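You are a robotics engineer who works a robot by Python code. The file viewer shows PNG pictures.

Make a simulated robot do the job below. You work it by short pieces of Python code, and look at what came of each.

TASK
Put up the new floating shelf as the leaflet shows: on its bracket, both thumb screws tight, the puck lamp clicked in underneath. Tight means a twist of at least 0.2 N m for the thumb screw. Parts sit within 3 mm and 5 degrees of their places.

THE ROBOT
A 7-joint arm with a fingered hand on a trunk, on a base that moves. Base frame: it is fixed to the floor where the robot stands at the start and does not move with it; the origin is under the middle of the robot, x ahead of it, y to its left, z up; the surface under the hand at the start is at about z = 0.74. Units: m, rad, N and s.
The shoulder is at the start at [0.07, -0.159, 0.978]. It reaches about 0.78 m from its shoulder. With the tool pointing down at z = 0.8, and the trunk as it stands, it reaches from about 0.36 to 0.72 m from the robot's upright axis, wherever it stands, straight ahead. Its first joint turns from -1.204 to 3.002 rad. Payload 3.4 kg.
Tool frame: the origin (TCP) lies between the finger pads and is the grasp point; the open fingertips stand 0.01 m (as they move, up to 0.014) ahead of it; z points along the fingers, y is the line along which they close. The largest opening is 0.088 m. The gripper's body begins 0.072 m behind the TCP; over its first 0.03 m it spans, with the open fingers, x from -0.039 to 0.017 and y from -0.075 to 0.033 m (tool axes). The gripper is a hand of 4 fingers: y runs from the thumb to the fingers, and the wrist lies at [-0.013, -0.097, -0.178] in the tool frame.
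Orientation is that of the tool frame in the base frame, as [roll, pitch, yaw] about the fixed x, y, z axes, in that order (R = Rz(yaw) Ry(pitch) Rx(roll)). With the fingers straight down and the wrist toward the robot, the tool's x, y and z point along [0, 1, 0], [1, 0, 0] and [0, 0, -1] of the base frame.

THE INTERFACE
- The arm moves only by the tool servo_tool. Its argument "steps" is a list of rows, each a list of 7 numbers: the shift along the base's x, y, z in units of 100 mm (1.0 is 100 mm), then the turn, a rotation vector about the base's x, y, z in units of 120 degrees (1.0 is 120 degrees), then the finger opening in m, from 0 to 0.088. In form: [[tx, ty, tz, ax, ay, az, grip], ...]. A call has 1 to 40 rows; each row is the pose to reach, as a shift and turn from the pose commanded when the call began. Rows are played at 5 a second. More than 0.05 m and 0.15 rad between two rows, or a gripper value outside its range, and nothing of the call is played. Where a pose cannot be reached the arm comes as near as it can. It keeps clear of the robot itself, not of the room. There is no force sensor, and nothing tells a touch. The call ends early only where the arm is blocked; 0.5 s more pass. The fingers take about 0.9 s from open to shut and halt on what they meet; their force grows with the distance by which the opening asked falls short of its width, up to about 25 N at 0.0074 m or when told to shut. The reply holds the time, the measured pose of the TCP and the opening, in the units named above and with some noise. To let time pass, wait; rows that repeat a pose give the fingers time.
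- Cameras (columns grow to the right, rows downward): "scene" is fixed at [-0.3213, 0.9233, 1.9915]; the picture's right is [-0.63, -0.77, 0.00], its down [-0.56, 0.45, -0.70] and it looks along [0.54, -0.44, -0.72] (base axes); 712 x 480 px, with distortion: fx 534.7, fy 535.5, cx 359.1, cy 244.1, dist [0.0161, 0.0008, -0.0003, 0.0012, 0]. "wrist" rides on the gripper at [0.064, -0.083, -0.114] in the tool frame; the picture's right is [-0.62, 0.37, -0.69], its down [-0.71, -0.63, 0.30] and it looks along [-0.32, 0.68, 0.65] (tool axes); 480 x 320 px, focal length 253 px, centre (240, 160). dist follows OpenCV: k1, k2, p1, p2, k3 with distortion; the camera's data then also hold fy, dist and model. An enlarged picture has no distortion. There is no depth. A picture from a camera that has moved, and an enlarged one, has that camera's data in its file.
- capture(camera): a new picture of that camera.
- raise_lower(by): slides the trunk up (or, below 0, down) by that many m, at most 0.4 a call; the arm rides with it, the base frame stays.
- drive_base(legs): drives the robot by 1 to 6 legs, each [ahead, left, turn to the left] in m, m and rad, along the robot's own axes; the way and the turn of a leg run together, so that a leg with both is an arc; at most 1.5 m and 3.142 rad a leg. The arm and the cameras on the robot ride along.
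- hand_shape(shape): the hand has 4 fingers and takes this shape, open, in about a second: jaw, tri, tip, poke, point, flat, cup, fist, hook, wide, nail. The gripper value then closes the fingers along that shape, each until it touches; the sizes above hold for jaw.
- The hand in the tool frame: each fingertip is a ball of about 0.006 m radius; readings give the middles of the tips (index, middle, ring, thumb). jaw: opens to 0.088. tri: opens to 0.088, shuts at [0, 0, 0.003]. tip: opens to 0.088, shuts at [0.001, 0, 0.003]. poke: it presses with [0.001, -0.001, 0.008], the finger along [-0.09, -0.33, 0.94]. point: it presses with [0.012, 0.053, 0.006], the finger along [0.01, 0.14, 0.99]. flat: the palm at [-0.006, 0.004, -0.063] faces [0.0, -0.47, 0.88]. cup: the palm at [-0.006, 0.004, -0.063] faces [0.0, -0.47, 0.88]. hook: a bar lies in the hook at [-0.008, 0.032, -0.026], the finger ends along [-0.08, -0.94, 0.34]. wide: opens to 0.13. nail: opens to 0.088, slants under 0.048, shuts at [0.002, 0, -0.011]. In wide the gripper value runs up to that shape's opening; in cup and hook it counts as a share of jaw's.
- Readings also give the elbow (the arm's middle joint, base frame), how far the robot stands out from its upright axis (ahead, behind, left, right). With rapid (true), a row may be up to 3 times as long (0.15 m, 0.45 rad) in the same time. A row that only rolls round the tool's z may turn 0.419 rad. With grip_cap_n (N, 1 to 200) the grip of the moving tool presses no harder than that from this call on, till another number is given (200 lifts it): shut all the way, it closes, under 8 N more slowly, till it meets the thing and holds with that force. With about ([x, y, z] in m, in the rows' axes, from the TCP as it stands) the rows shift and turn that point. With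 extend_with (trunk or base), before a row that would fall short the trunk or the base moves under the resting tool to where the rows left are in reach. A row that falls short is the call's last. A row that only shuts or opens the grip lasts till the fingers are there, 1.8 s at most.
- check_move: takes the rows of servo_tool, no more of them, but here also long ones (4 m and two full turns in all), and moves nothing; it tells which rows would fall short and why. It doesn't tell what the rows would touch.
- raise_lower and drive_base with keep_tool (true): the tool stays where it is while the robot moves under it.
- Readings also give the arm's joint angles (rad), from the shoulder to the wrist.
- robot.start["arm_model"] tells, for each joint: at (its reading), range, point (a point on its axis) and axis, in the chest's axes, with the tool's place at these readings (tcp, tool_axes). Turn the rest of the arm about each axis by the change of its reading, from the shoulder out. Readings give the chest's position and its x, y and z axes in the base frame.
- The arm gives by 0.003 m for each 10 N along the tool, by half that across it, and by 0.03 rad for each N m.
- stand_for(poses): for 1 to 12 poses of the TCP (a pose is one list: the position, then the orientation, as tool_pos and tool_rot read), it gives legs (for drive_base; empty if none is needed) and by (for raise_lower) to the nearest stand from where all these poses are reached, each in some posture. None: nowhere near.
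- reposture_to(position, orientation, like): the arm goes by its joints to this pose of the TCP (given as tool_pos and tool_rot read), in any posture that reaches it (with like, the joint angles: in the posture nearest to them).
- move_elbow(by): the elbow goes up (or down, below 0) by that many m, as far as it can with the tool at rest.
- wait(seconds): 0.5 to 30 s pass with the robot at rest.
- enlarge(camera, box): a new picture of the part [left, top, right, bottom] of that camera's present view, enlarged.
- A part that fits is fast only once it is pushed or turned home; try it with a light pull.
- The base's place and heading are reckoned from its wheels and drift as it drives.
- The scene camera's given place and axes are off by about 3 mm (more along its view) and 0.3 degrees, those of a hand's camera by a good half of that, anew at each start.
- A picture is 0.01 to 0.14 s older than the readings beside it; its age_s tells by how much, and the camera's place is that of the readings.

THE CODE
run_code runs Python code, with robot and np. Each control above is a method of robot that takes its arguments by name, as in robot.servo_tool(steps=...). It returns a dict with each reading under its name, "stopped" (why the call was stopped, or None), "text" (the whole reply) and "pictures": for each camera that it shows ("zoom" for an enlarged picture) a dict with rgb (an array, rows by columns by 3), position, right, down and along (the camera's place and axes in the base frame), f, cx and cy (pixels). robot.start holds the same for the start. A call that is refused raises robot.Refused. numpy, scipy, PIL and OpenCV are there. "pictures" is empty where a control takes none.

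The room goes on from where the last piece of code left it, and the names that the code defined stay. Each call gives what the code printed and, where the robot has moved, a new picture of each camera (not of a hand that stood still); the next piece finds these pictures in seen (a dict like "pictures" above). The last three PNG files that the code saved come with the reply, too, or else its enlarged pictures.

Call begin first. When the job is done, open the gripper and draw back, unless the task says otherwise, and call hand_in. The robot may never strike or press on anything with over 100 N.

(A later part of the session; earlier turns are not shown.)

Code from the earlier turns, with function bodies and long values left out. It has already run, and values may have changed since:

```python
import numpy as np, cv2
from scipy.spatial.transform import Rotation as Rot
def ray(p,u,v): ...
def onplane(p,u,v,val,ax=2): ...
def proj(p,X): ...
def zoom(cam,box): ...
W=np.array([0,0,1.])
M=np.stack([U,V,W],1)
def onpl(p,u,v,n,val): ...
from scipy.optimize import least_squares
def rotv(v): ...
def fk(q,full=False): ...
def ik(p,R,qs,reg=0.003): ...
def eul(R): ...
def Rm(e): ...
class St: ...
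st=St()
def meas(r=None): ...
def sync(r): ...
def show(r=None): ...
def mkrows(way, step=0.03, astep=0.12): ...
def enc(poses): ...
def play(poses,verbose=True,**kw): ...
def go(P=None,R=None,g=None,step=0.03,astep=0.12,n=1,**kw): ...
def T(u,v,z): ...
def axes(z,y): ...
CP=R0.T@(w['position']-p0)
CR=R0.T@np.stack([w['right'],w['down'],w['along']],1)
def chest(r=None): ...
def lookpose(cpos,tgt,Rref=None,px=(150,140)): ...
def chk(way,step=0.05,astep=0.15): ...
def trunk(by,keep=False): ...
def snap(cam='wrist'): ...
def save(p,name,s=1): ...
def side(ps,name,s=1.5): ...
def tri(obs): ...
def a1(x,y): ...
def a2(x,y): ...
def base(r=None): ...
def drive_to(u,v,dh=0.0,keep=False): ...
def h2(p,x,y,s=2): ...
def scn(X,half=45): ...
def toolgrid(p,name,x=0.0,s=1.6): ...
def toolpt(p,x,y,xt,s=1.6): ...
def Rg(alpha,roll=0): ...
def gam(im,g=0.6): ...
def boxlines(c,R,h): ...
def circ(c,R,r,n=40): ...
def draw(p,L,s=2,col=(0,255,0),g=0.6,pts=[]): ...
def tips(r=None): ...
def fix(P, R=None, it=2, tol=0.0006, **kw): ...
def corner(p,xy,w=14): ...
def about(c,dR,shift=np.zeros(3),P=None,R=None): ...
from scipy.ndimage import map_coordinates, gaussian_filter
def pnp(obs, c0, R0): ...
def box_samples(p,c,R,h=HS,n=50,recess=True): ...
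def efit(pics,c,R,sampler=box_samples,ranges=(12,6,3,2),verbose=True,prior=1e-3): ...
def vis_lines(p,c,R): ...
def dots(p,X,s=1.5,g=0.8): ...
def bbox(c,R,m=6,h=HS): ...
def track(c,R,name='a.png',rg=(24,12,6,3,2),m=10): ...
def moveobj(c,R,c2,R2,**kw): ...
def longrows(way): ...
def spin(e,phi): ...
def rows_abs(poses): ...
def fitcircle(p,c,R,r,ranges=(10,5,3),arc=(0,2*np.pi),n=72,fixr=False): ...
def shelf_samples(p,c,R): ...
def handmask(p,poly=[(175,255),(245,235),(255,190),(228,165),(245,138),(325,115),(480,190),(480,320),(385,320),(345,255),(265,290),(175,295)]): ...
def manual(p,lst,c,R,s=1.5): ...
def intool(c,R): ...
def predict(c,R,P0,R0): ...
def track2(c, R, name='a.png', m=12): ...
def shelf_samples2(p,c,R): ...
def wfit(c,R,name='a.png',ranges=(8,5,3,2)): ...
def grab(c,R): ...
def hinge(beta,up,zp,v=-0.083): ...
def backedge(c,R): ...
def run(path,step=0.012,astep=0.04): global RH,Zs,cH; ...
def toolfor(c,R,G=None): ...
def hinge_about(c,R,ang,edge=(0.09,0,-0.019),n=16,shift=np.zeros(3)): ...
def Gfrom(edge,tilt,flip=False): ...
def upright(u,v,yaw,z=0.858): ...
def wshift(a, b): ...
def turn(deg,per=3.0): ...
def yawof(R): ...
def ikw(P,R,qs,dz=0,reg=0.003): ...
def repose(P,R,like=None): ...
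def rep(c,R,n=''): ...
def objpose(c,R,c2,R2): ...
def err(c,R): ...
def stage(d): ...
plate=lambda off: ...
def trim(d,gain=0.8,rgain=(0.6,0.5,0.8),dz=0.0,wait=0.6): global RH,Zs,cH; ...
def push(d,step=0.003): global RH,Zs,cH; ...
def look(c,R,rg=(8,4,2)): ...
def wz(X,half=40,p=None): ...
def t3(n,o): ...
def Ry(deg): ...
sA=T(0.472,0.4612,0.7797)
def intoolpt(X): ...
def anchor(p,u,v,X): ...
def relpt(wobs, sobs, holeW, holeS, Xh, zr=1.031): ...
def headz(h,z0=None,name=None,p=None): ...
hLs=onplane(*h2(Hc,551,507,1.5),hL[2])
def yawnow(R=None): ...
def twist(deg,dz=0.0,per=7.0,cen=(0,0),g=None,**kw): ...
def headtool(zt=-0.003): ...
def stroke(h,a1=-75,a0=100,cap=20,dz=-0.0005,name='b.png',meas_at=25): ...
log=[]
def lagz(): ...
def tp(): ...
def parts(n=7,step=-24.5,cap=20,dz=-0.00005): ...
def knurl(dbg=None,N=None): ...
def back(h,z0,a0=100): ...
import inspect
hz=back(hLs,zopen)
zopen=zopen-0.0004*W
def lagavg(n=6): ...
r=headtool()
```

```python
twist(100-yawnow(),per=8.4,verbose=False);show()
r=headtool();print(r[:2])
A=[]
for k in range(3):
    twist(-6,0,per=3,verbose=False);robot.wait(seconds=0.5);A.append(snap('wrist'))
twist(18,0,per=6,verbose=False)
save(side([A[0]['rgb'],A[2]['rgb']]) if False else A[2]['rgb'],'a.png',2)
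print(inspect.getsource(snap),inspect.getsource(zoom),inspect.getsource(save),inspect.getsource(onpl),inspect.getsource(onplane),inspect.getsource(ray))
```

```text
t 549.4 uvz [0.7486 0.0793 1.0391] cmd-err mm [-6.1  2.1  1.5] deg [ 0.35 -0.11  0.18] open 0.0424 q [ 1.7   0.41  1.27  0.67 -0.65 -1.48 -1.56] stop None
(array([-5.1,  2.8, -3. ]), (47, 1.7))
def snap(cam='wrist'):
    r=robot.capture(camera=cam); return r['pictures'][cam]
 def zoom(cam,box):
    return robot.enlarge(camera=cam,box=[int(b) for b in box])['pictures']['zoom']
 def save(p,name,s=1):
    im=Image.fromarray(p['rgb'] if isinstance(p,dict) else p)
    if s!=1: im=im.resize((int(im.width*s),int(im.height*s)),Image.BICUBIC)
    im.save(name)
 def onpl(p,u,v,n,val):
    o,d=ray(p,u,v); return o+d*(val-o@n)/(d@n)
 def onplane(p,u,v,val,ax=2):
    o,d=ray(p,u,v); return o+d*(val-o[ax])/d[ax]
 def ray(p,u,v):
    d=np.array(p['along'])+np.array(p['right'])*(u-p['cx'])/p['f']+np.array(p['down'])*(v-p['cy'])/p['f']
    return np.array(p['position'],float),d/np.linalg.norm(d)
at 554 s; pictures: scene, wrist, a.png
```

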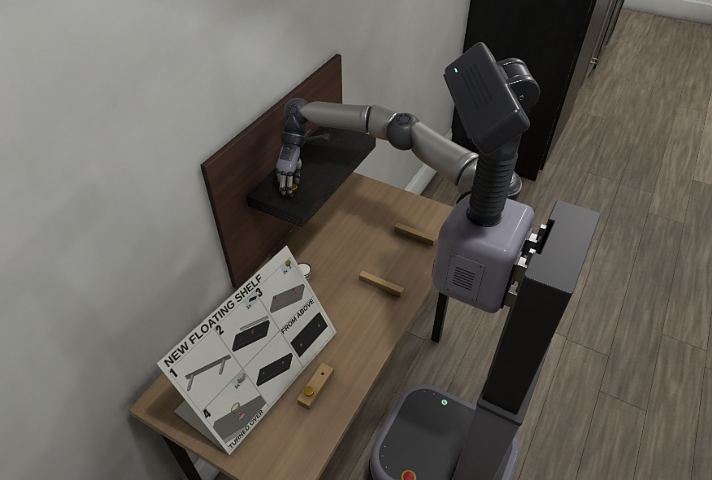

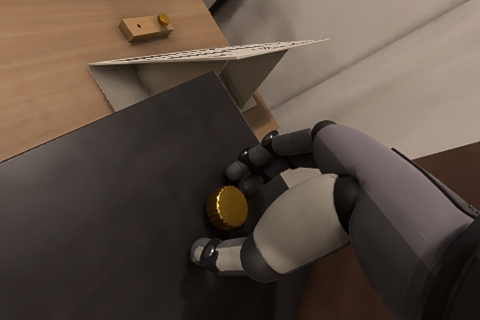

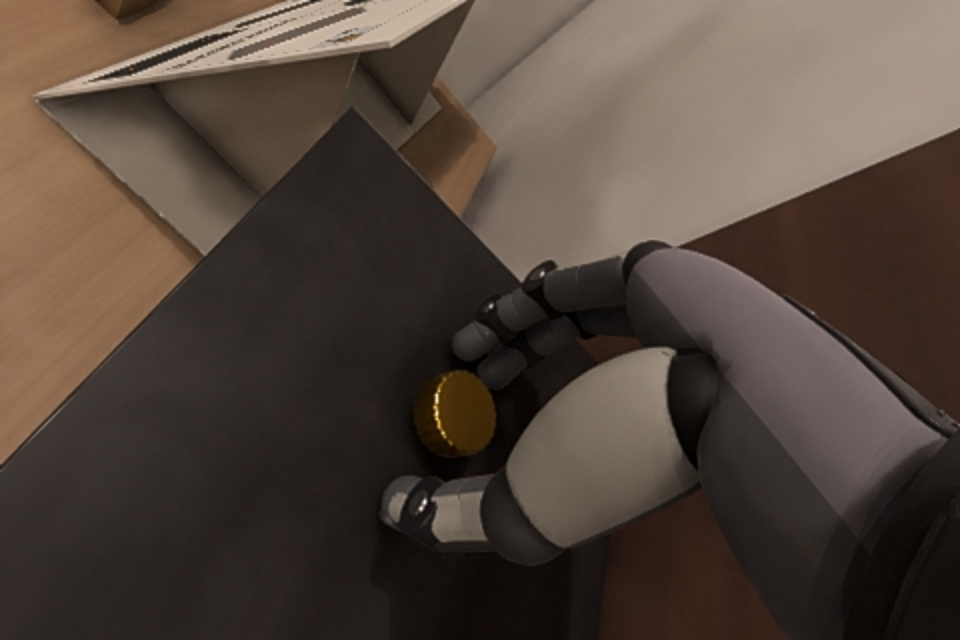

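```python
twist(70-yawnow(),per=6,verbose=False);robot.wait(seconds=0.5)
def centre(zt=-0.005,tgt=(-0.7,0.5),it=2):
    for i in range(it):
        r=headtool(zt);d=(r[0][:2]-np.array(tgt))/1000;print('head in tool',r[0],r[1])
        if np.linalg.norm(d)<0.0006:break
        go(st.P+st.R@[d[0],d[1],0],n=3,verbose=False)
    r=headtool(zt);print('head in tool',r[0],r[1]);return r
r=centre();save(r[2],'c.png');show()
A=[]
for k in range(4):
    twist(-6,0,per=3,verbose=False);robot.wait(seconds=0.5);A.append(snap('wrist'))
print(headtool(-0.005)[:2])
twist(24,0,per=6,verbose=False);print(headtool(-0.005)[:2])
save(A[2]['rgb'],'a.png',2)
```

```text
head in tool [-2.5 -0.  -5. ] (64, 1.61)
head in tool [-2.3  2.3 -5. ] (61, 1.25)
head in tool [ 2.2 -1.7 -5. ] (66, 1.58)
t 558.5 uvz [0.7533 0.0808 1.0397] cmd-err mm [-5.   3.5  2.1] deg [ 0.36 -0.13  0.1 ] open 0.0424 q [ 1.83  0.64  1.16  1.13 -0.74 -1.01 -0.97] stop None
(array([ 1.1, -1.1, -5. ]), (62, 1.39))
(array([ 0.5, -3.1, -5. ]), (26, 1.61))
at 565 s; pictures: scene, wrist, c.png, a.png
```

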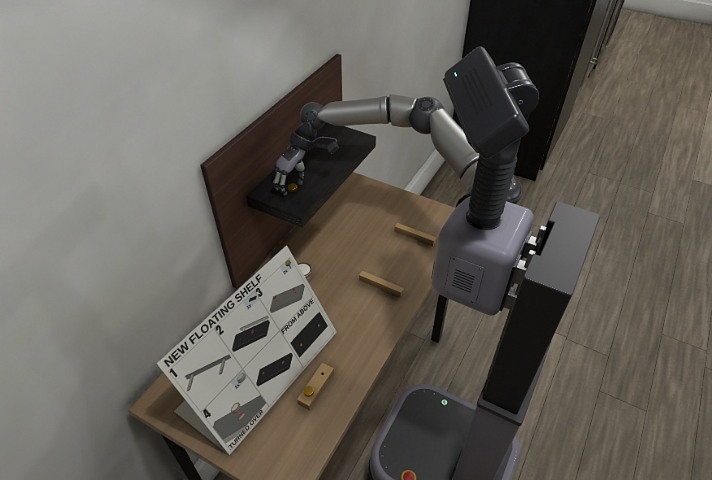

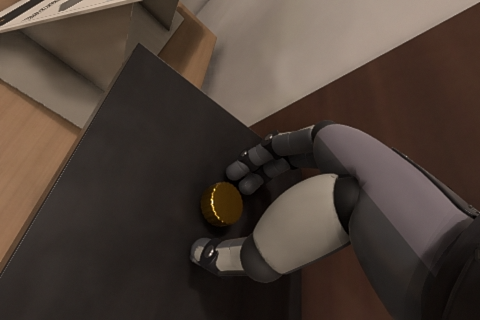

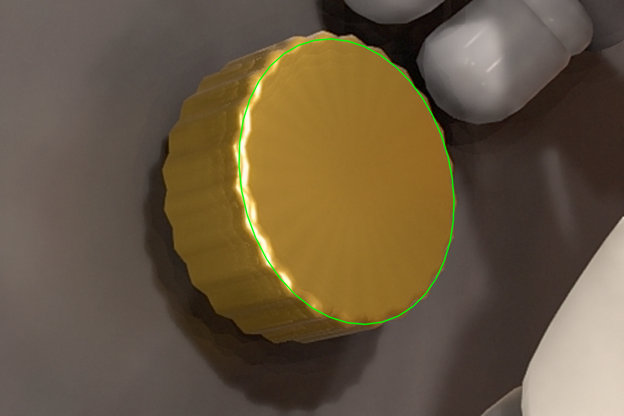

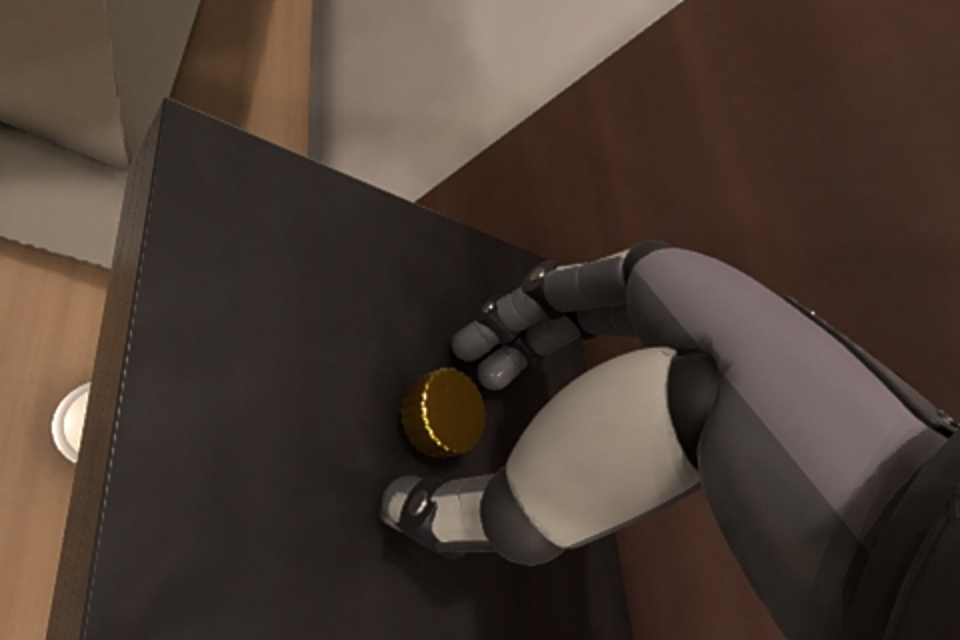

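```python
p0=snap('wrist');p1=zoom('wrist',[180,175,270,235])
for p in(p0,p1):print({k:(np.round(v,4) if k!='rgb' and not isinstance(v,str) else None) for k,v in p.items()})
def toolcam(p):
    q=dict(p);q.update(position=CP,right=CR[:,0],down=CR[:,1],along=CR[:,2]);return q
def headtool(zt=-0.005,c0=(0,0)):
    p=toolcam(zoom('wrist',[180,175,270,235]))
    c,r,e=fitcircle(p,np.array([c0[0],c0[1],zt]),np.eye(3),0.0121,ranges=(30,14,6),fixr=True);return (c*1000).round(1),e,draw(p,[circ(c,np.eye(3),0.0121)],1.3,g=0.7)
for i in range(3):r=headtool();print(r[:2])
save(r[2],'c.png')
```

```text
{'position': array([0.6063, 0.2689, 1.1533]), 'right': array([0.6004, 0.3872, 0.6997]), 'down': array([ 0.7411, -0.5981, -0.3049]), 'along': array([ 0.3005,  0.7016, -0.6461]), 'f': np.float64(252.7), 'cx': np.float64(240.0), 'cy': np.float64(160.0), 'age_s': np.float64(0.112), 'rgb': None}
{'position': array([0.6063, 0.2689, 1.1533]), 'right': array([0.6004, 0.3872, 0.6997]), 'down': array([ 0.7411, -0.5981, -0.3049]), 'along': array([ 0.3005,  0.7016, -0.6461]), 'f': np.float64(1347.6), 'cx': np.float64(320.0), 'cy': np.float64(-80.0), 'age_s': np.float64(0.112), 'rgb': None}
(array([ 1.3,  1.1, -5. ]), (64, 2.08))
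(array([ 1.3,  1.1, -5. ]), (63, 1.91))
(array([ 1.3,  1.1, -5. ]), (65, 2.11))
at 565 s; pictures: c.png
```

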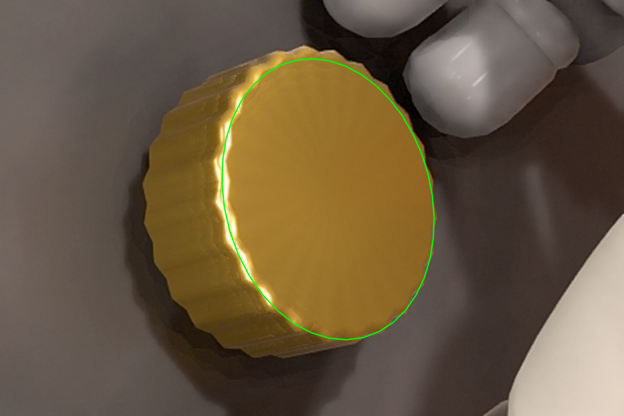

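```python
play(mkrows([(None,None,0.0,4),(None,None,0.0,1)]),verbose=False,grip_cap_n=200)
print('closed',lagz(),tp(),st.r['opening'])
B=[]
for k in range(4):
    twist(-6,0,per=3,verbose=False);st.r=robot.wait(seconds=0.5);B.append(snap('wrist'));print(round(yawnow()),lagz(),tp(),st.r['opening'])
    if st.r['opening']<0.0145:break
play(mkrows([(None,None,0.02,2),(None,None,0.044,3)]),verbose=False);st.r=robot.wait(seconds=0.5);C=snap('wrist');print(lagz())
def depthmap(p):
    H,Wd=p['rgb'].shape[:2];yy,xx=np.mgrid[:H,:Wd]
    d=np.array(p['along'])+np.array(p['right'])*((xx-p['cx'])/p['f'])[...,None]+np.array(p['down'])*((yy-p['cy'])/p['f'])[...,None]
    d=d@M;o=np.array(p['position'])@M;best=np.full((H,Wd),9.);lab=np.zeros((H,Wd),int)
    for k,(ax,val,lo,hi) in enumerate([(2,1.030,(0.67,-0.26,0),(0.854,0.159,2)),(0,0.854,(0,-0.33,0.74),(2,0.25,1.24)),(0,0.875,(0,-3,0),(2,3,3)),(2,0.74,(0.358,-0.39,0),(0.84,0.72,2)),(2,0,(-3,-3,-1),(3,3,1))]):
        t=(val-o[ax])/d[...,ax];X=o+d*t[...,None];ok=(t>0)&(X>=np.array(lo)-1e-6).all(-1)&(X<=np.array(hi)+1e-6).all(-1)&(t<best);best[ok]=t[ok];lab[ok]=k+1
    return best,lab
def motion(pa,pb,dbg=None):
    from scipy.ndimage import minimum_filter,maximum_filter
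    D,lab=depthmap(pa);D=minimum_filter(D,9)
    g=[gaussian_filter(np.sqrt(p['rgb'].astype(float).mean(2)+2),1.0) for p in(pa,pb)]
    g=[a-gaussian_filter(a,6) for a in g]
    H,Wd=D.shape;yy,xx=np.mgrid[:H,:Wd]
    hand=np.zeros((H,Wd),np.uint8);cv2.fillPoly(hand,[np.array([[175,150],[250,112],[350,105],[480,185],[480,320],[160,320]])],1)
    gm=np.hypot(*np.gradient(g[0]));m=(hand==0)&(xx>8)&(yy>8)&(xx<Wd-8)&(yy<H-8)&(gm>0.03)&(D<5)
    X=np.stack([(xx[m]-240)/pa['f']*D[m],(yy[m]-160)/pa['f']*D[m],D[m]],1);Rc=np.stack([pa['right'],pa['down'],pa['along']],1)
    Xw=X@Rc.T+np.array(pa['position']);c=np.array(pa['position'])-Rc@CR.T@CP;I0=g[0][m]
    def f(x):
        Y=(Xw-c-x[3:]*1e-3)@rotv(np.radians(x[:3]))+c;Y=(Y-np.array(pa['position']))@Rc
        return map_coordinates(g[1],[Y[:,1]/Y[:,2]*pa['f']+160,Y[:,0]/Y[:,2]*pa['f']+240],order=1,mode='nearest')-I0
    s=least_squares(f,np.zeros(6),loss='soft_l1',f_scale=0.05,diff_step=None,x_scale=[.1,.1,.1,.5,.5,.5],jac='3-point')
    return s.x.round(2),int(m.sum()),round(float(np.std(s.fun)/np.std(I0)),2)
for a,b in zip(A,B):print('open ref -> gripped',motion(a,b))
print('ref -> opened',motion(A[len(B)-1],C));print('opened -> gripped',motion(C,B[-1]))
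twist(25-yawnow(),per=8.4,verbose=False);print(headz(hLs),knurl(None,24))
```

```text
closed 0.16 [[8.1, 16.2, 3.0], [-8.4, 7.5, 1.2], [-0.2, -13.3, 0.7]] 0.0166
64 0.13 [[8.2, 16.0, 3.0], [-7.6, 7.9, 1.7], [-3.3, -12.6, 0.9]] 0.0148
58 -0.12 [[8.4, 15.2, 3.2], [-8.0, 5.2, 0.3], [-0.1, -10.6, 1.4]] 0.0119
0.05
open ref -> gripped (array([ 0.21, -0.16, -0.12,  1.4 , -0.68,  0.28]), 28782, 0.19)
open ref -> gripped (array([ 0.21, -0.57, -0.37,  3.79, -2.79,  0.68]), 27660, 0.4)
ref -> opened (array([-0.13,  0.12, -0.2 , -0.4 , -0.26, -0.85]), 27660, 0.13)
opened -> gripped (array([ 0.21, -0.47, -0.31,  3.74, -2.39,  1.08]), 28133, 0.51)
(np.float64(15.5), np.float64(5.71)) (6.6, 0.17)
at 574 s; pictures: scene, wrist, 712_zoom.png, 713_zoom.png
```

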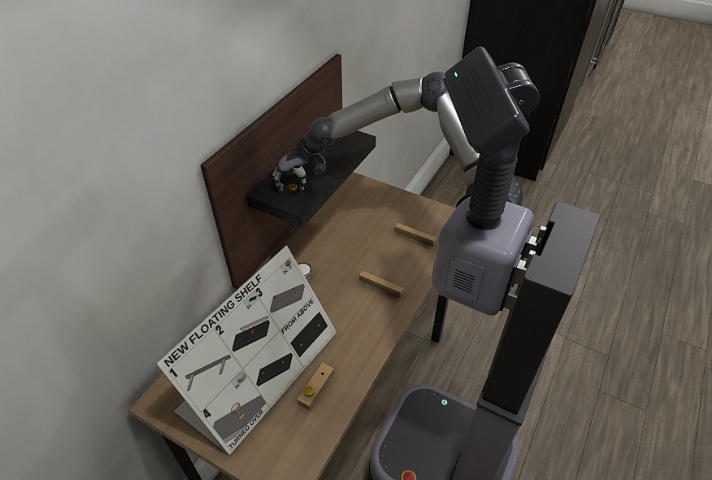

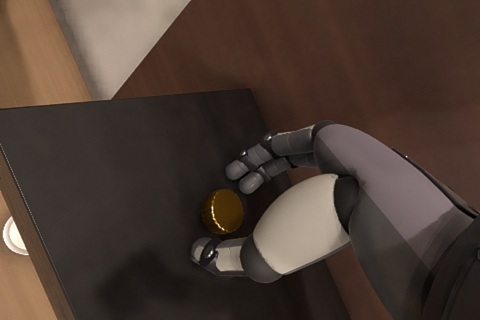

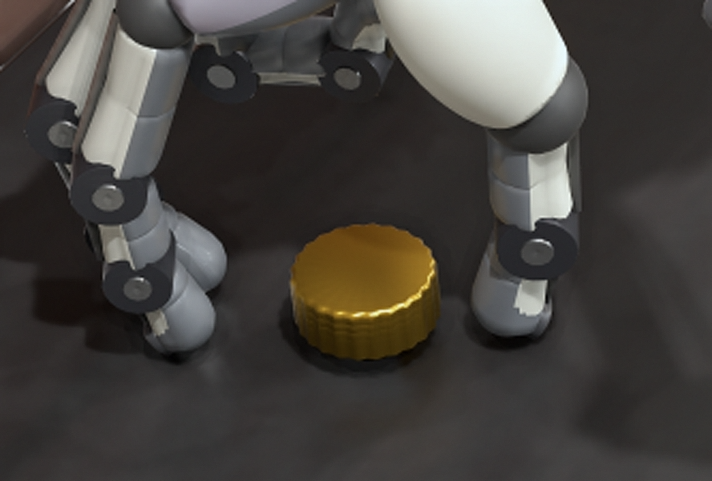

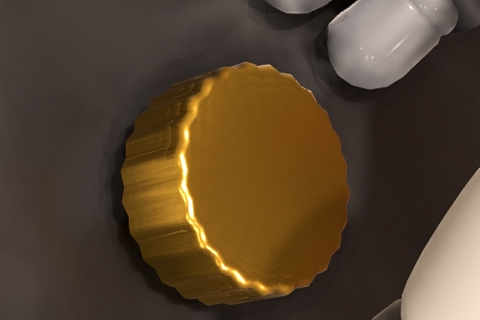

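```python
twist(45-yawnow(),per=6,verbose=False);twist(-3,per=3,verbose=False);robot.wait(seconds=0.5)
def centre(zt=-0.005,tgt=(-1.7,1.0),it=3):
    for i in range(it):
        r=headtool(zt);d=(r[0][:2]-np.array(tgt))/1000;print('head in tool',r[0],r[1])
        if np.linalg.norm(d)<0.0007:return r
        go(st.P+0.8*st.R@[d[0],d[1],0],n=3,verbose=False)
    r=headtool(zt);print('head in tool',r[0],r[1]);return r
r=centre();save(r[2],'c.png');show()
def torque_test(n=4,step=-5):
    play(mkrows([(None,None,0.0,4),(None,None,0.0,1)]),verbose=False,grip_cap_n=200)
    print('closed',lagz(),tp(),st.r['opening'])
    for k in range(n):
        twist(step,0,per=2.5,verbose=False);print(round(yawnow()),lagz(),tp(),st.r['opening'])
        if st.r['opening']<0.0150:break
    st.r=robot.wait(seconds=0.5);Bp=snap('wrist');print(lagz(),tp(),st.r['opening'])
    play(mkrows([(None,None,0.02,2),(None,None,0.044,3)]),verbose=False);st.r=robot.wait(seconds=0.5);Cp=snap('wrist');print('open lag',lagz())
    m=motion(Cp,Bp);print('opened -> gripped',m,'torque',round(np.radians(m[0][2])/0.03,2));return Bp,Cp
Bp,Cp=torque_test()
save(Bp,'a.png',2)
```

```text
head in tool [ 1.4 -0.8 -5. ] (62, 1.2)
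head in tool [-1.7  0.6 -5. ] (68, 1.48)
t 578.1 uvz [0.7499 0.0816 1.0398] cmd-err mm [-5.7  3.5  2.2] deg [ 0.02 -0.11  0.13] open 0.043 q [ 2.07  0.67  0.87  1.44 -0.96 -0.64 -0.26] stop None
closed 0.13 [[6.7, 15.3, 2.7], [-6.6, 14.1, 2.3], [0.5, -15.5, 2.6]] 0.018
37 0.14 [[7.5, 13.6, 3.5], [-6.6, 14.1, 2.3], [-1.8, -14.5, 2.1]] 0.0178
32 0.33 [[7.5, 13.6, 3.5], [-6.6, 14.1, 2.3], [-1.0, -15.4, 2.6]] 0.0176
27 0.57 [[8.5, 14.1, 2.4], [-9.0, 12.9, 2.4], [-0.9, -15.0, 2.1]] 0.017
22 0.47 [[8.5, 14.1, 2.4], [-7.9, 12.6, 1.9], [-0.9, -15.0, 2.1]] 0.0167
0.36 [[8.5, 14.1, 2.4], [-7.9, 12.6, 1.9], [-0.9, -15.0, 2.1]] 0.0168
open lag 0.07
opened -> gripped (array([-0.05,  0.36,  0.19, -1.37, -0.81,  1.45]), 24539, 0.3) torque 0.11
at 587 s; pictures: scene, wrist, c.png, a.png
```

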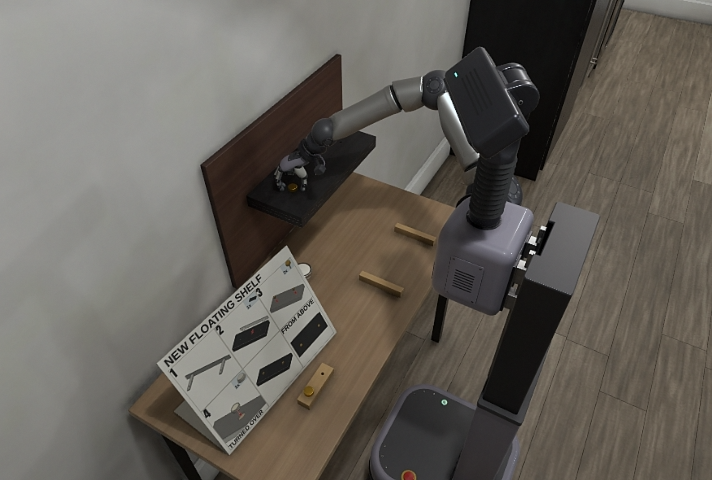

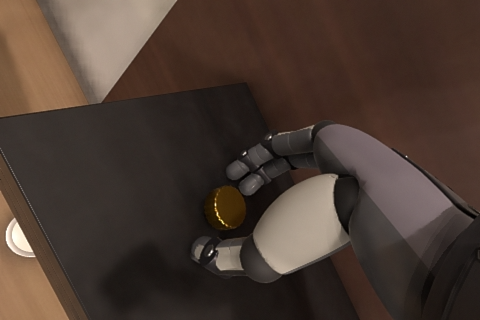

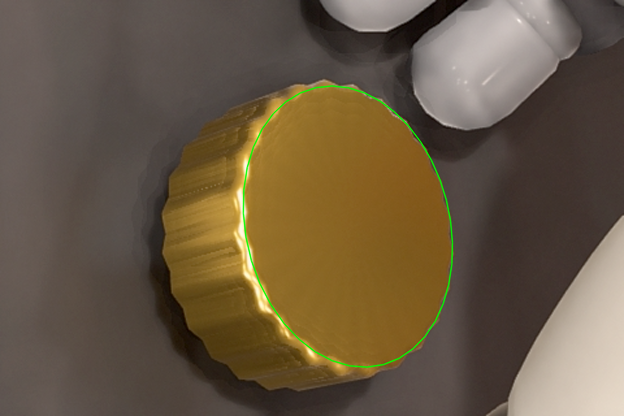

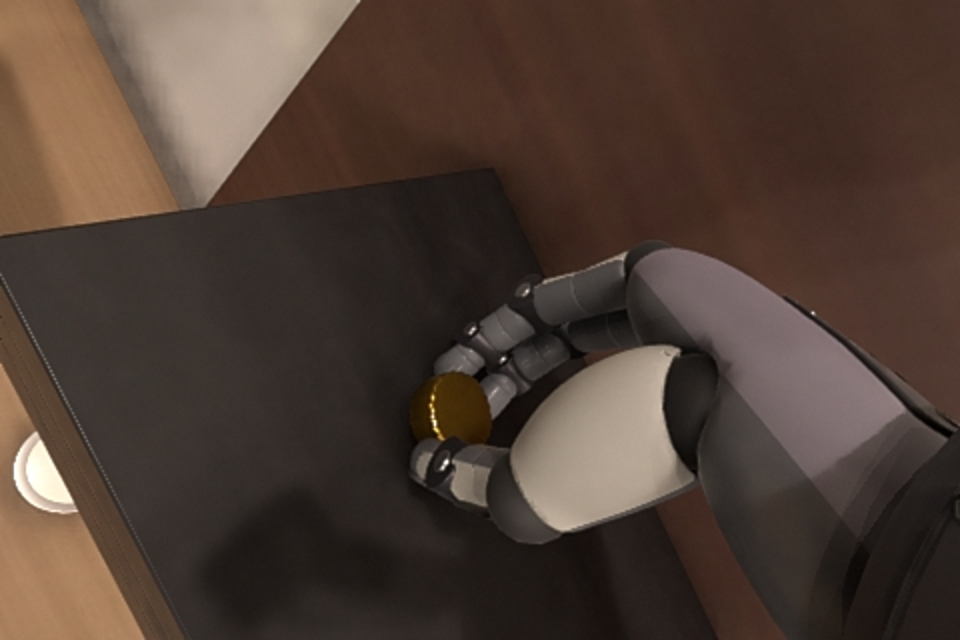

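```python
def sphase(h,zt,N=24,p=None,dbg=None):
    # knurl phase from the far rim in the fixed scene camera
    p=p or scn(h+0.016*W,10);rgb=p['rgb'].astype(float);f=gaussian_filter((rgb[...,0]-rgb[...,2])/(rgb[...,0]+rgb[...,2]+30),1.0)
    c=h+zt*W;d=c-np.array(p['position']);a0=np.arctan2(d[1],d[0]);ang=a0+np.radians(np.linspace(-67.5,67.5,271));rr=np.linspace(0.008,0.017,181)
    X=c+np.stack([np.outer(np.cos(ang),rr),np.outer(np.sin(ang),rr),np.zeros((len(ang),len(rr)))],-1)
    q=proj(p,X);s=map_coordinates(f,[q[...,1],q[...,0]],order=1,mode='nearest');mid=(np.median(s[:,:20])+np.median(s[:,-20:]))/2
    r=rr[0]+np.clip((s-mid)/0.1+.5,0,1).sum(1)*(rr[1]-rr[0]);r=r-np.polyval(np.polyfit(ang-a0,r,4),ang-a0)
    z=(r*np.exp(-1j*N*(ang-a0))).mean()
    if dbg is not None:dbg.append(p['rgb'])
    return round(float(np.degrees(-np.angle(z))/N),2),round(float(abs(z)*2000),2)
D=[]
print('phase',sphase(hLs,0.0155,dbg=D),sphase(hLs,0.0155))
def tighten(a0=50,deg=-40,per=8.4,tgt=(-2.0,1.0),h=None,zt=0.0155):
    twist(a0+3-yawnow(),per=8.4,verbose=False);twist(-3,per=3,verbose=False);centre(tgt=tgt);l0=lagz()
    play(mkrows([(None,None,0.0,4),(None,None,0.0,1)]),verbose=False,grip_cap_n=200)
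    print('open lag',l0,'closed',lagz(),tp(),st.r['opening'])
    twist(deg,0,per=per,verbose=False);print(round(yawnow()),'lag',lagz(),tp(),st.r['opening'])
    play(mkrows([(None,None,0.02,2),(None,None,0.044,3)]),verbose=False);print('released lag',lagz())
    twist(20-yawnow(),per=8.4,verbose=False);print('phase',sphase(h,zt,dbg=D),sphase(h,zt))
tighten(h=hLs);tighten(h=hLs,deg=-33,per=8.4,tgt=(-2.6,1.0))
save(np.hstack([d[:,150:560] for d in D]),'a.png')
```

```text
phase (0.7, 0.14) (0.71, 0.14)
head in tool [-1.9  1.3 -5. ] (65, 1.5)
open lag 0.43 closed 0.43 [[6.3, 14.7, 3.8], [-7.5, 12.7, 2.3], [0.1, -15.5, 2.2]] 0.0178
10 lag 0.33 [[8.9, 13.6, 2.6], [-7.6, 10.9, 1.1], [-4.6, -12.9, 0.2]] 0.016
released lag 0.15
phase (0.58, 0.14) (0.55, 0.14)
head in tool [-1.6 -0.3 -5. ] (64, 1.63)
head in tool [-2.   1.8 -5. ] (63, 1.6)
head in tool [-2.7  1.1 -5. ] (64, 1.53)
open lag 0.26 closed 0.26 [[7.3, 14.7, 2.4], [-8.4, 14.0, 2.1], [1.2, -13.5, 0.9]] 0.0195
17 lag 0.72 [[8.2, 13.0, 2.3], [-6.9, 15.2, 1.2], [-5.9, -13.8, 0.9]] 0.0183
released lag 0.26
phase (0.34, 0.14) (0.32, 0.14)
at 606 s; pictures: scene, wrist, a.png
```

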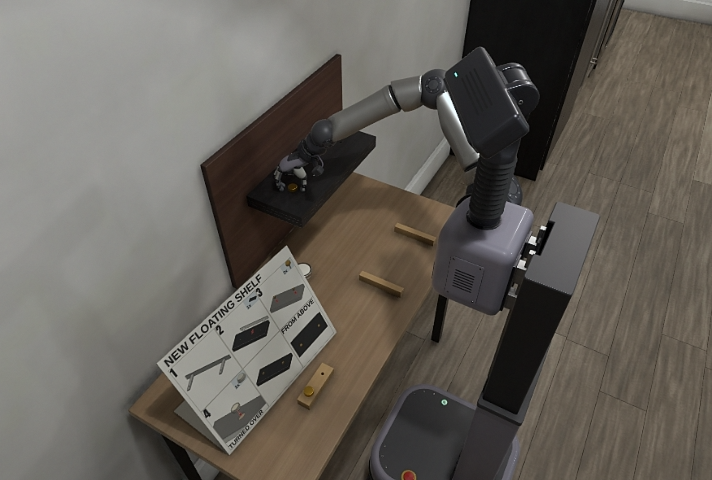

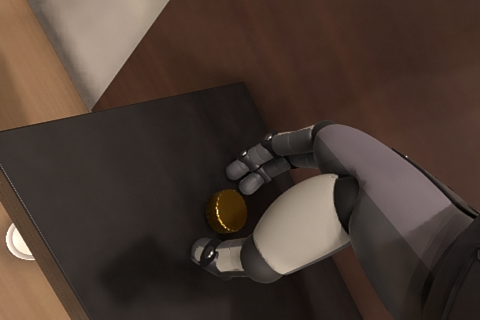

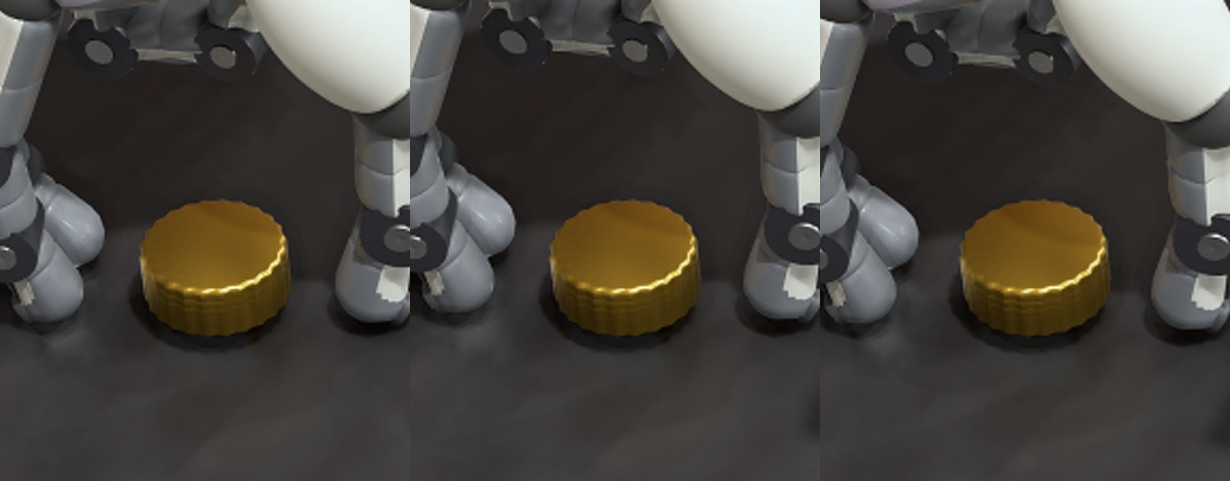

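```python
tighten(h=hLs,deg=-30,per=8.4,tgt=(-3.2,1.0))
tighten(h=hLs,a0=40,deg=-36,per=18,tgt=(-2.8,1.0))
print(headz(hLs))
```

```text
head in tool [-4.1  1.5 -5. ] (63, 1.24)
head in tool [-2.7  1.8 -5. ] (62, 1.33)
head in tool [-2.8  1.5 -5. ] (67, 1.22)
open lag 0.15 closed 0.15 [[7.7, 15.0, 2.9], [-7.7, 13.7, 1.8], [0.7, -15.0, 1.3]] 0.0181
20 lag 0.58 [[8.1, 13.5, 2.3], [-8.6, 14.6, 1.7], [-7.5, -13.7, 1.6]] 0.0158
released lag 0.18
phase (0.12, 0.14) (0.08, 0.14)
head in tool [-0.9 -0.2 -5. ] (67, 1.69)
head in tool [-4.   1.4 -5. ] (64, 1.12)
head in tool [-4.   0.9 -5. ] (64, 1.12)
head in tool [-3.1  1.9 -5. ] (63, 1.23)
open lag 0.12 closed 0.12 [[7.8, 13.9, 3.5], [-7.8, 12.9, 2.0], [-0.1, -16.1, 1.1]] 0.0166
4 lag 0.54 [[9.3, 10.7, 2.0], [-7.4, 14.5, 1.5], [-8.3, -13.3, 1.2]] 0.0148
released lag 0.14
phase (-0.1, 0.14) (-0.09, 0.14)
(np.float64(15.5), np.float64(5.49))
at 627 s; pictures: scene, wrist, 783_zoom.png, 784_zoom.png, 785_zoom.png
```

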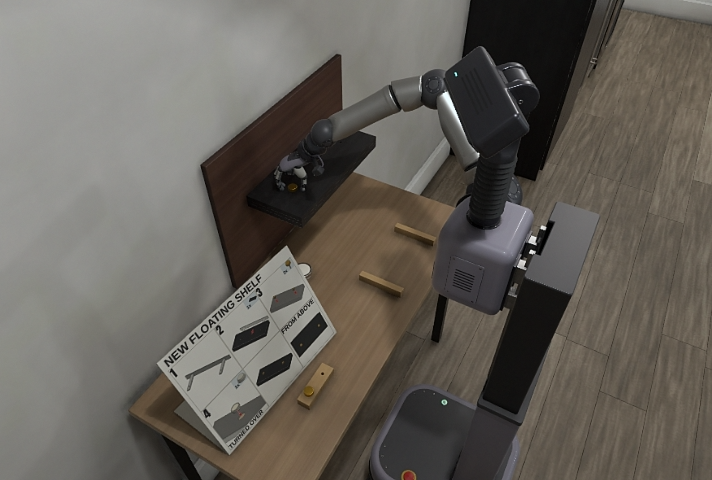

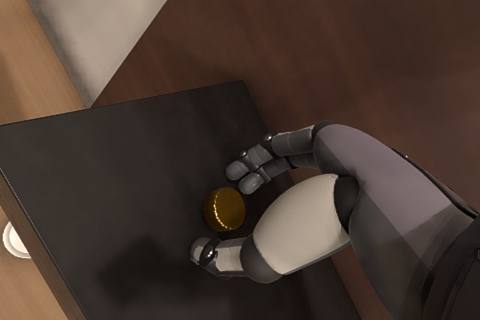

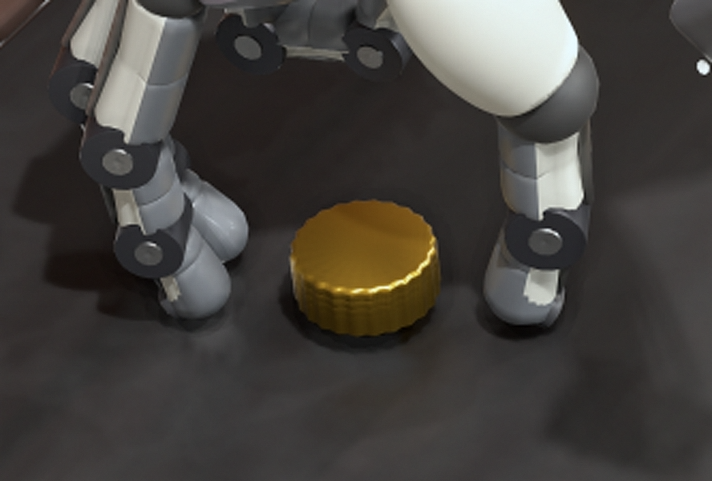

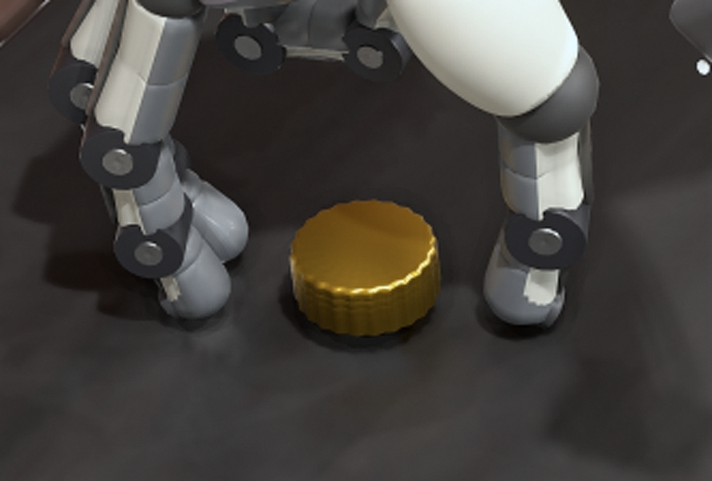

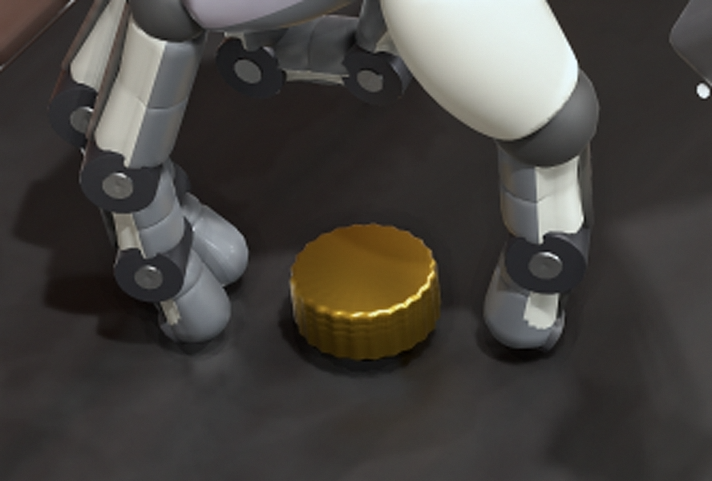

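```python
go(st.P+0.03*W,step=0.01,verbose=False);go(st.P+0.06*W,Ry(25),step=0.02)
print(base())
```

```text
t 629.3 uvz [0.7501 0.0814 1.1301] cmd-err mm [-4.9  2.9  2.5] deg [-0.01 -0.11 -0.12] open 0.0429 q [ 2.34  0.59  0.76  1.49 -1.04 -0.72  0.2 ] stop None
(array([0.1493, 0.1901]), np.float64(0.003027564561247531))
at 629 s; pictures: scene, wrist
```

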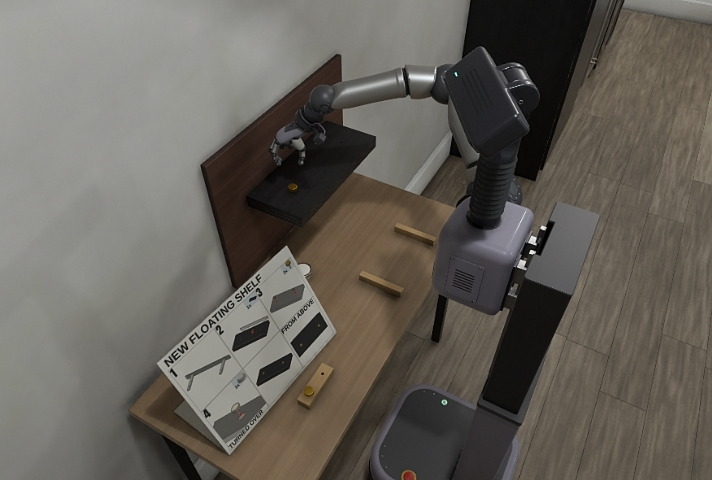

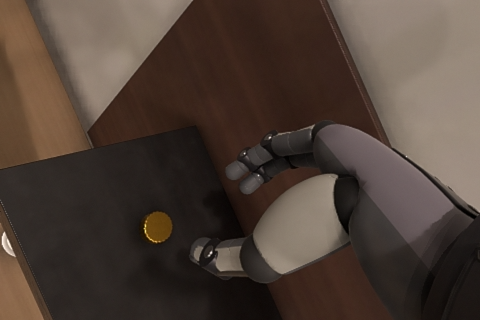

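```python
drive_to(0.0,0.272)
go(T(0.46,0.30,1.13),step=0.03,verbose=False);go(T(0.45,0.44,1.11),step=0.03)
print({k:v for k,v in st.r.items() if 'chest' in k})
```

```text
t 631.4 uvz [0.6022 0.1608 1.1274] cmd-err mm [0. 0. 0.] deg [0. 0. 0.] open 0.0429 q [ 2.34  0.59  0.76  1.49 -1.04 -0.72  0.2 ] stop None
base (array([0.0012, 0.2678]), np.float64(0.009027564561247536))
t 636.0 uvz [0.4509 0.4418 1.1117] cmd-err mm [0.9 1.8 1.7] deg [0. 0. 0.] open 0.0429 q [ 2.6  -0.12  0.87  1.73 -1.11 -0.57  1.14] stop None
{'chest position': [-0.1007, 0.2515, 1.1967], 'chest axes': [[0.9254, 0.379, -0.0005], [-0.379, 0.9254, 0.0001], [0.0005, 0.0001, 1.0]]}
at 636 s; pictures: scene, wrist
```

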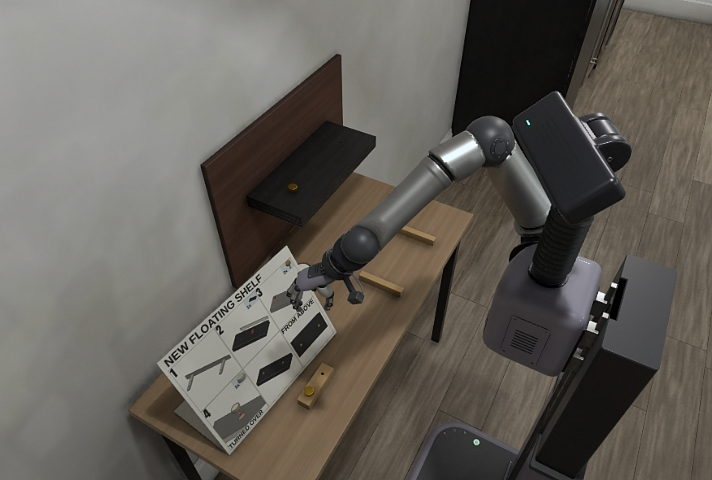

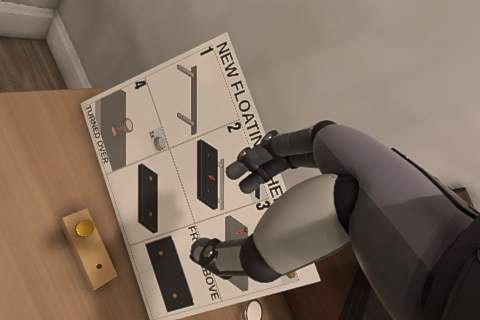

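```python
trunk(-0.175)
go(T(0.465,0.4612,0.87),Ry(25),0.044,step=0.02,verbose=False);fix(sA+0.04*W,Ry(25))
p=toolcam(snap('wrist'));print(proj(p,np.array([0,0,0.04])))
save(draw(p,[circ(np.array([0,0,0.04]),np.eye(3),0.0121)],2,g=0.8),'a.png')
```

```text
t 638.5 uvz [0.4512 0.44   0.9368] cmd-err mm [0. 0. 0.] deg [0. 0. 0.] open 0.0429 q [ 2.6  -0.11  0.87  1.73 -1.12 -0.57  1.14] stop None
t 641.6 uvz [0.4721 0.4611 0.8186] cmd-err mm [ 0.4  1.8 -1. ] deg [-0.21  0.18 -0.19] open 0.0429 q [ 2.25 -0.22  0.82  1.62 -1.61 -0.56  1.51] stop None
[186.6627 217.8103]
at 642 s; pictures: scene, wrist, a.png
```

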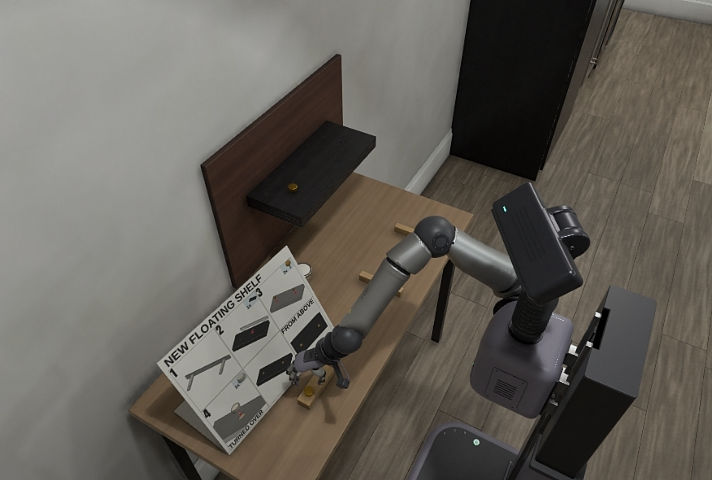

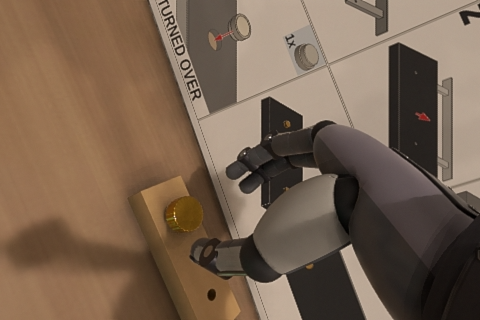

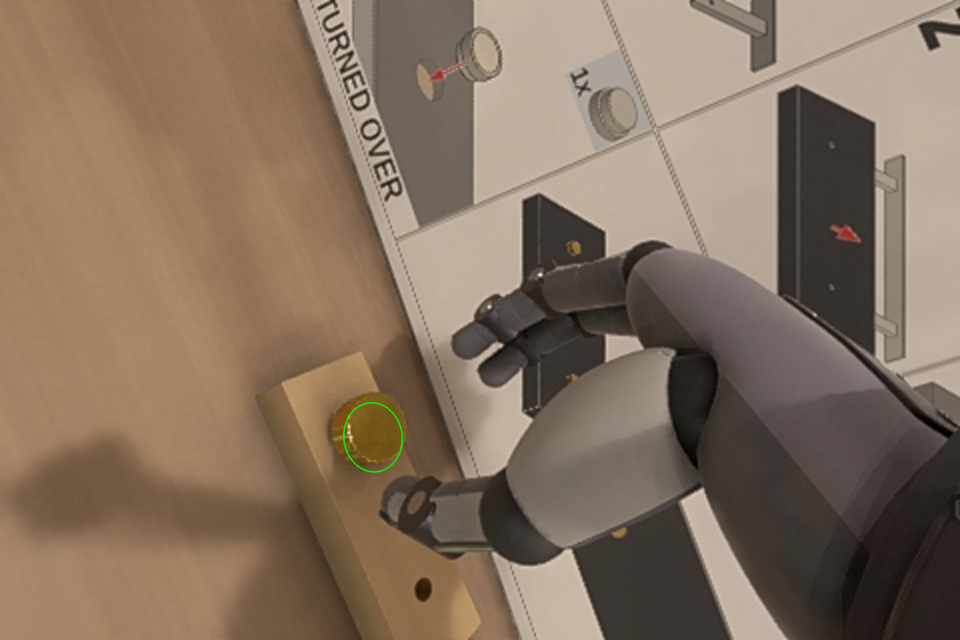

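```python
def headtool(zt=-0.005,c0=(0,0),rg=(30,14,6),half=45):
    c0=np.array([c0[0],c0[1],zt]);q=proj(toolcam(dict(f=252.7,cx=240,cy=160)),c0)
    p=toolcam(zoom('wrist',[q[0]-half,q[1]-half*2/3,q[0]+half,q[1]+half*2/3]))
    c,r,e=fitcircle(p,c0,np.eye(3),0.0121,ranges=rg,fixr=True);return (c*1000).round(1),e,draw(p,[circ(c,np.eye(3),0.0121)],1.3,g=0.7)
r1=headtool(0.039,(0.002,0.003));print(r1[:2],meas()[0]@M)
X1=meas()[0]+meas()[1]@r1[0]/1000;print(X1@M)
go(st.P+st.R@np.array([r1[0][0]+2,r1[0][1]-1,25])/1000,step=0.008);robot.wait(seconds=0.5)
r2=headtool(meas()[0][2]-sA[2],(-0.002,0.001));print(r2[:2]);X2=meas()[0]+meas()[1]@r2[0]/1000;print(X2@M)
save(np.hstack([r1[2],r2[2]]),'a.png');save(scn(sA,30),'b.png')
```

```text
(array([ 0.7,  3.5, 39. ]), (70, 1.52)) [0.4721 0.4611 0.8186]
[0.4748 0.463  0.7796]
t 642.9 uvz [0.472  0.4622 0.7939] cmd-err mm [-0.8 -0.5 -0.7] deg [-0.21  0.18 -0.19] open 0.0429 q [ 2.15 -0.22  0.84  1.6  -1.74 -0.6   1.58] stop None
(array([-1.9,  3.2, 14.2]), (70, 0.94))
[0.4757 0.4618 0.7797]
at 643 s; pictures: scene, wrist, a.png, b.png
```

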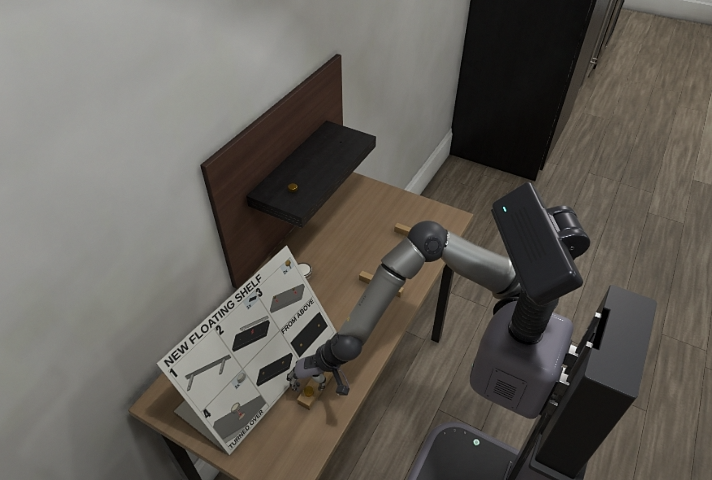

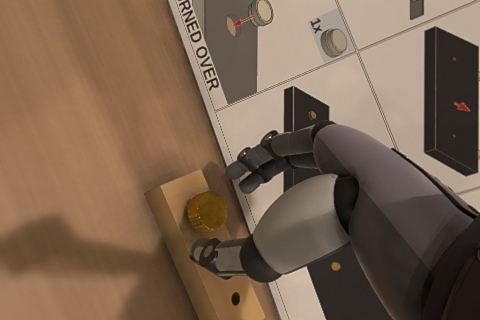

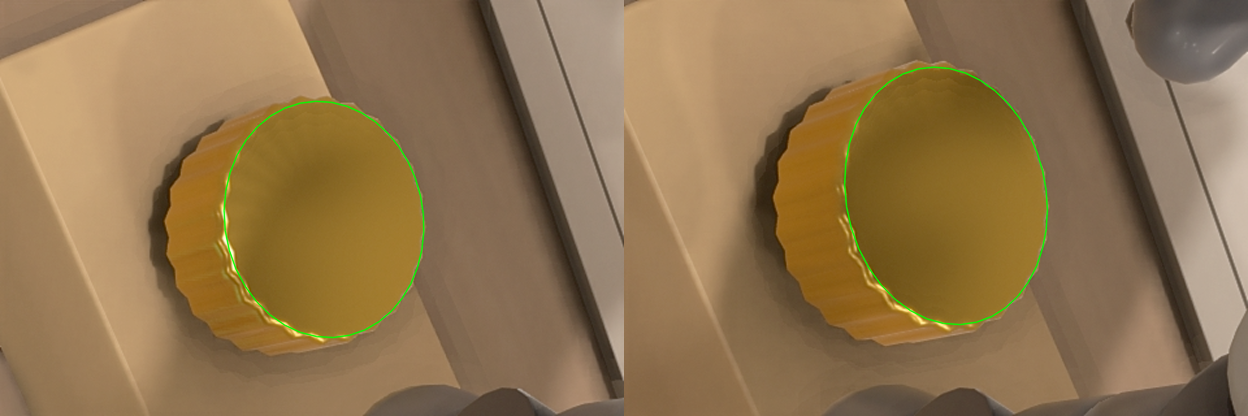

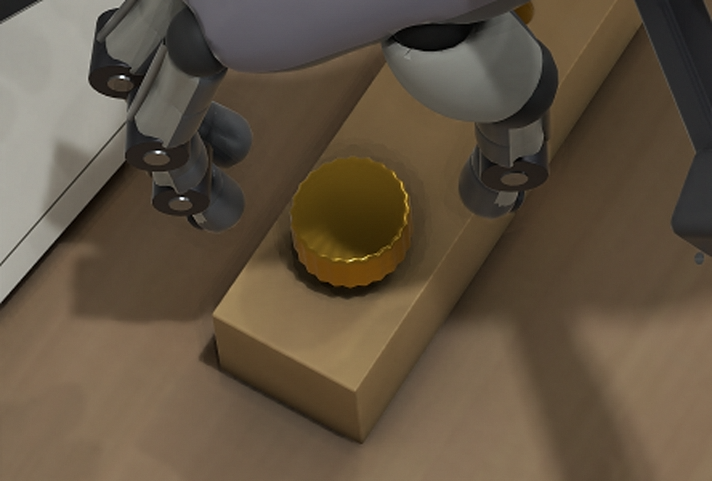

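```python
go(st.P+st.R@np.array([0,2.0,17.2])/1000,step=0.006);robot.wait(seconds=0.5)
zt=meas()[0][2]-sA[2];print(zt)
r=centre(zt=-0.003,tgt=(-2.0,1.0),it=2);show();save(r[2],'a.png')
play(mkrows([(None,None,0.0,5),(None,None,0.0,2)]),grip_cap_n=14);print(tp(),headtool(-0.003)[:2])
save(scn(sA,30),'b.png')
```

```text
t 644.5 uvz [0.4736 0.4637 0.7777] cmd-err mm [-1.   0.1  0.3] deg [-0.34  0.18 -0.02] open 0.0429 q [ 2.1  -0.23  0.82  1.58 -1.79 -0.6   1.61] stop None
-0.0020000000000000018
head in tool [-2.3  1.  -3. ] (70, 1.53)
t 644.5 uvz [0.4736 0.4637 0.7777] cmd-err mm [-1.   0.1  0.3] deg [-0.34  0.18 -0.02] open 0.0429 q [ 2.1  -0.23  0.82  1.58 -1.79 -0.6   1.61] stop None
t 647.2 uvz [0.473  0.4636 0.7776] cmd-err mm [-1.6  0.   0.2] deg [-0.24  0.23 -0.02] open 0.0217 q [ 2.1  -0.23  0.82  1.58 -1.79 -0.6   1.61] stop None
[[7.4, 17.0, 3.2], [-7.5, 16.0, 2.0], [0.8, -13.9, 2.1]] (array([-1.9,  3.7, -3. ]), (54, 1.46))
at 647 s; pictures: scene, wrist, a.png, b.png
```

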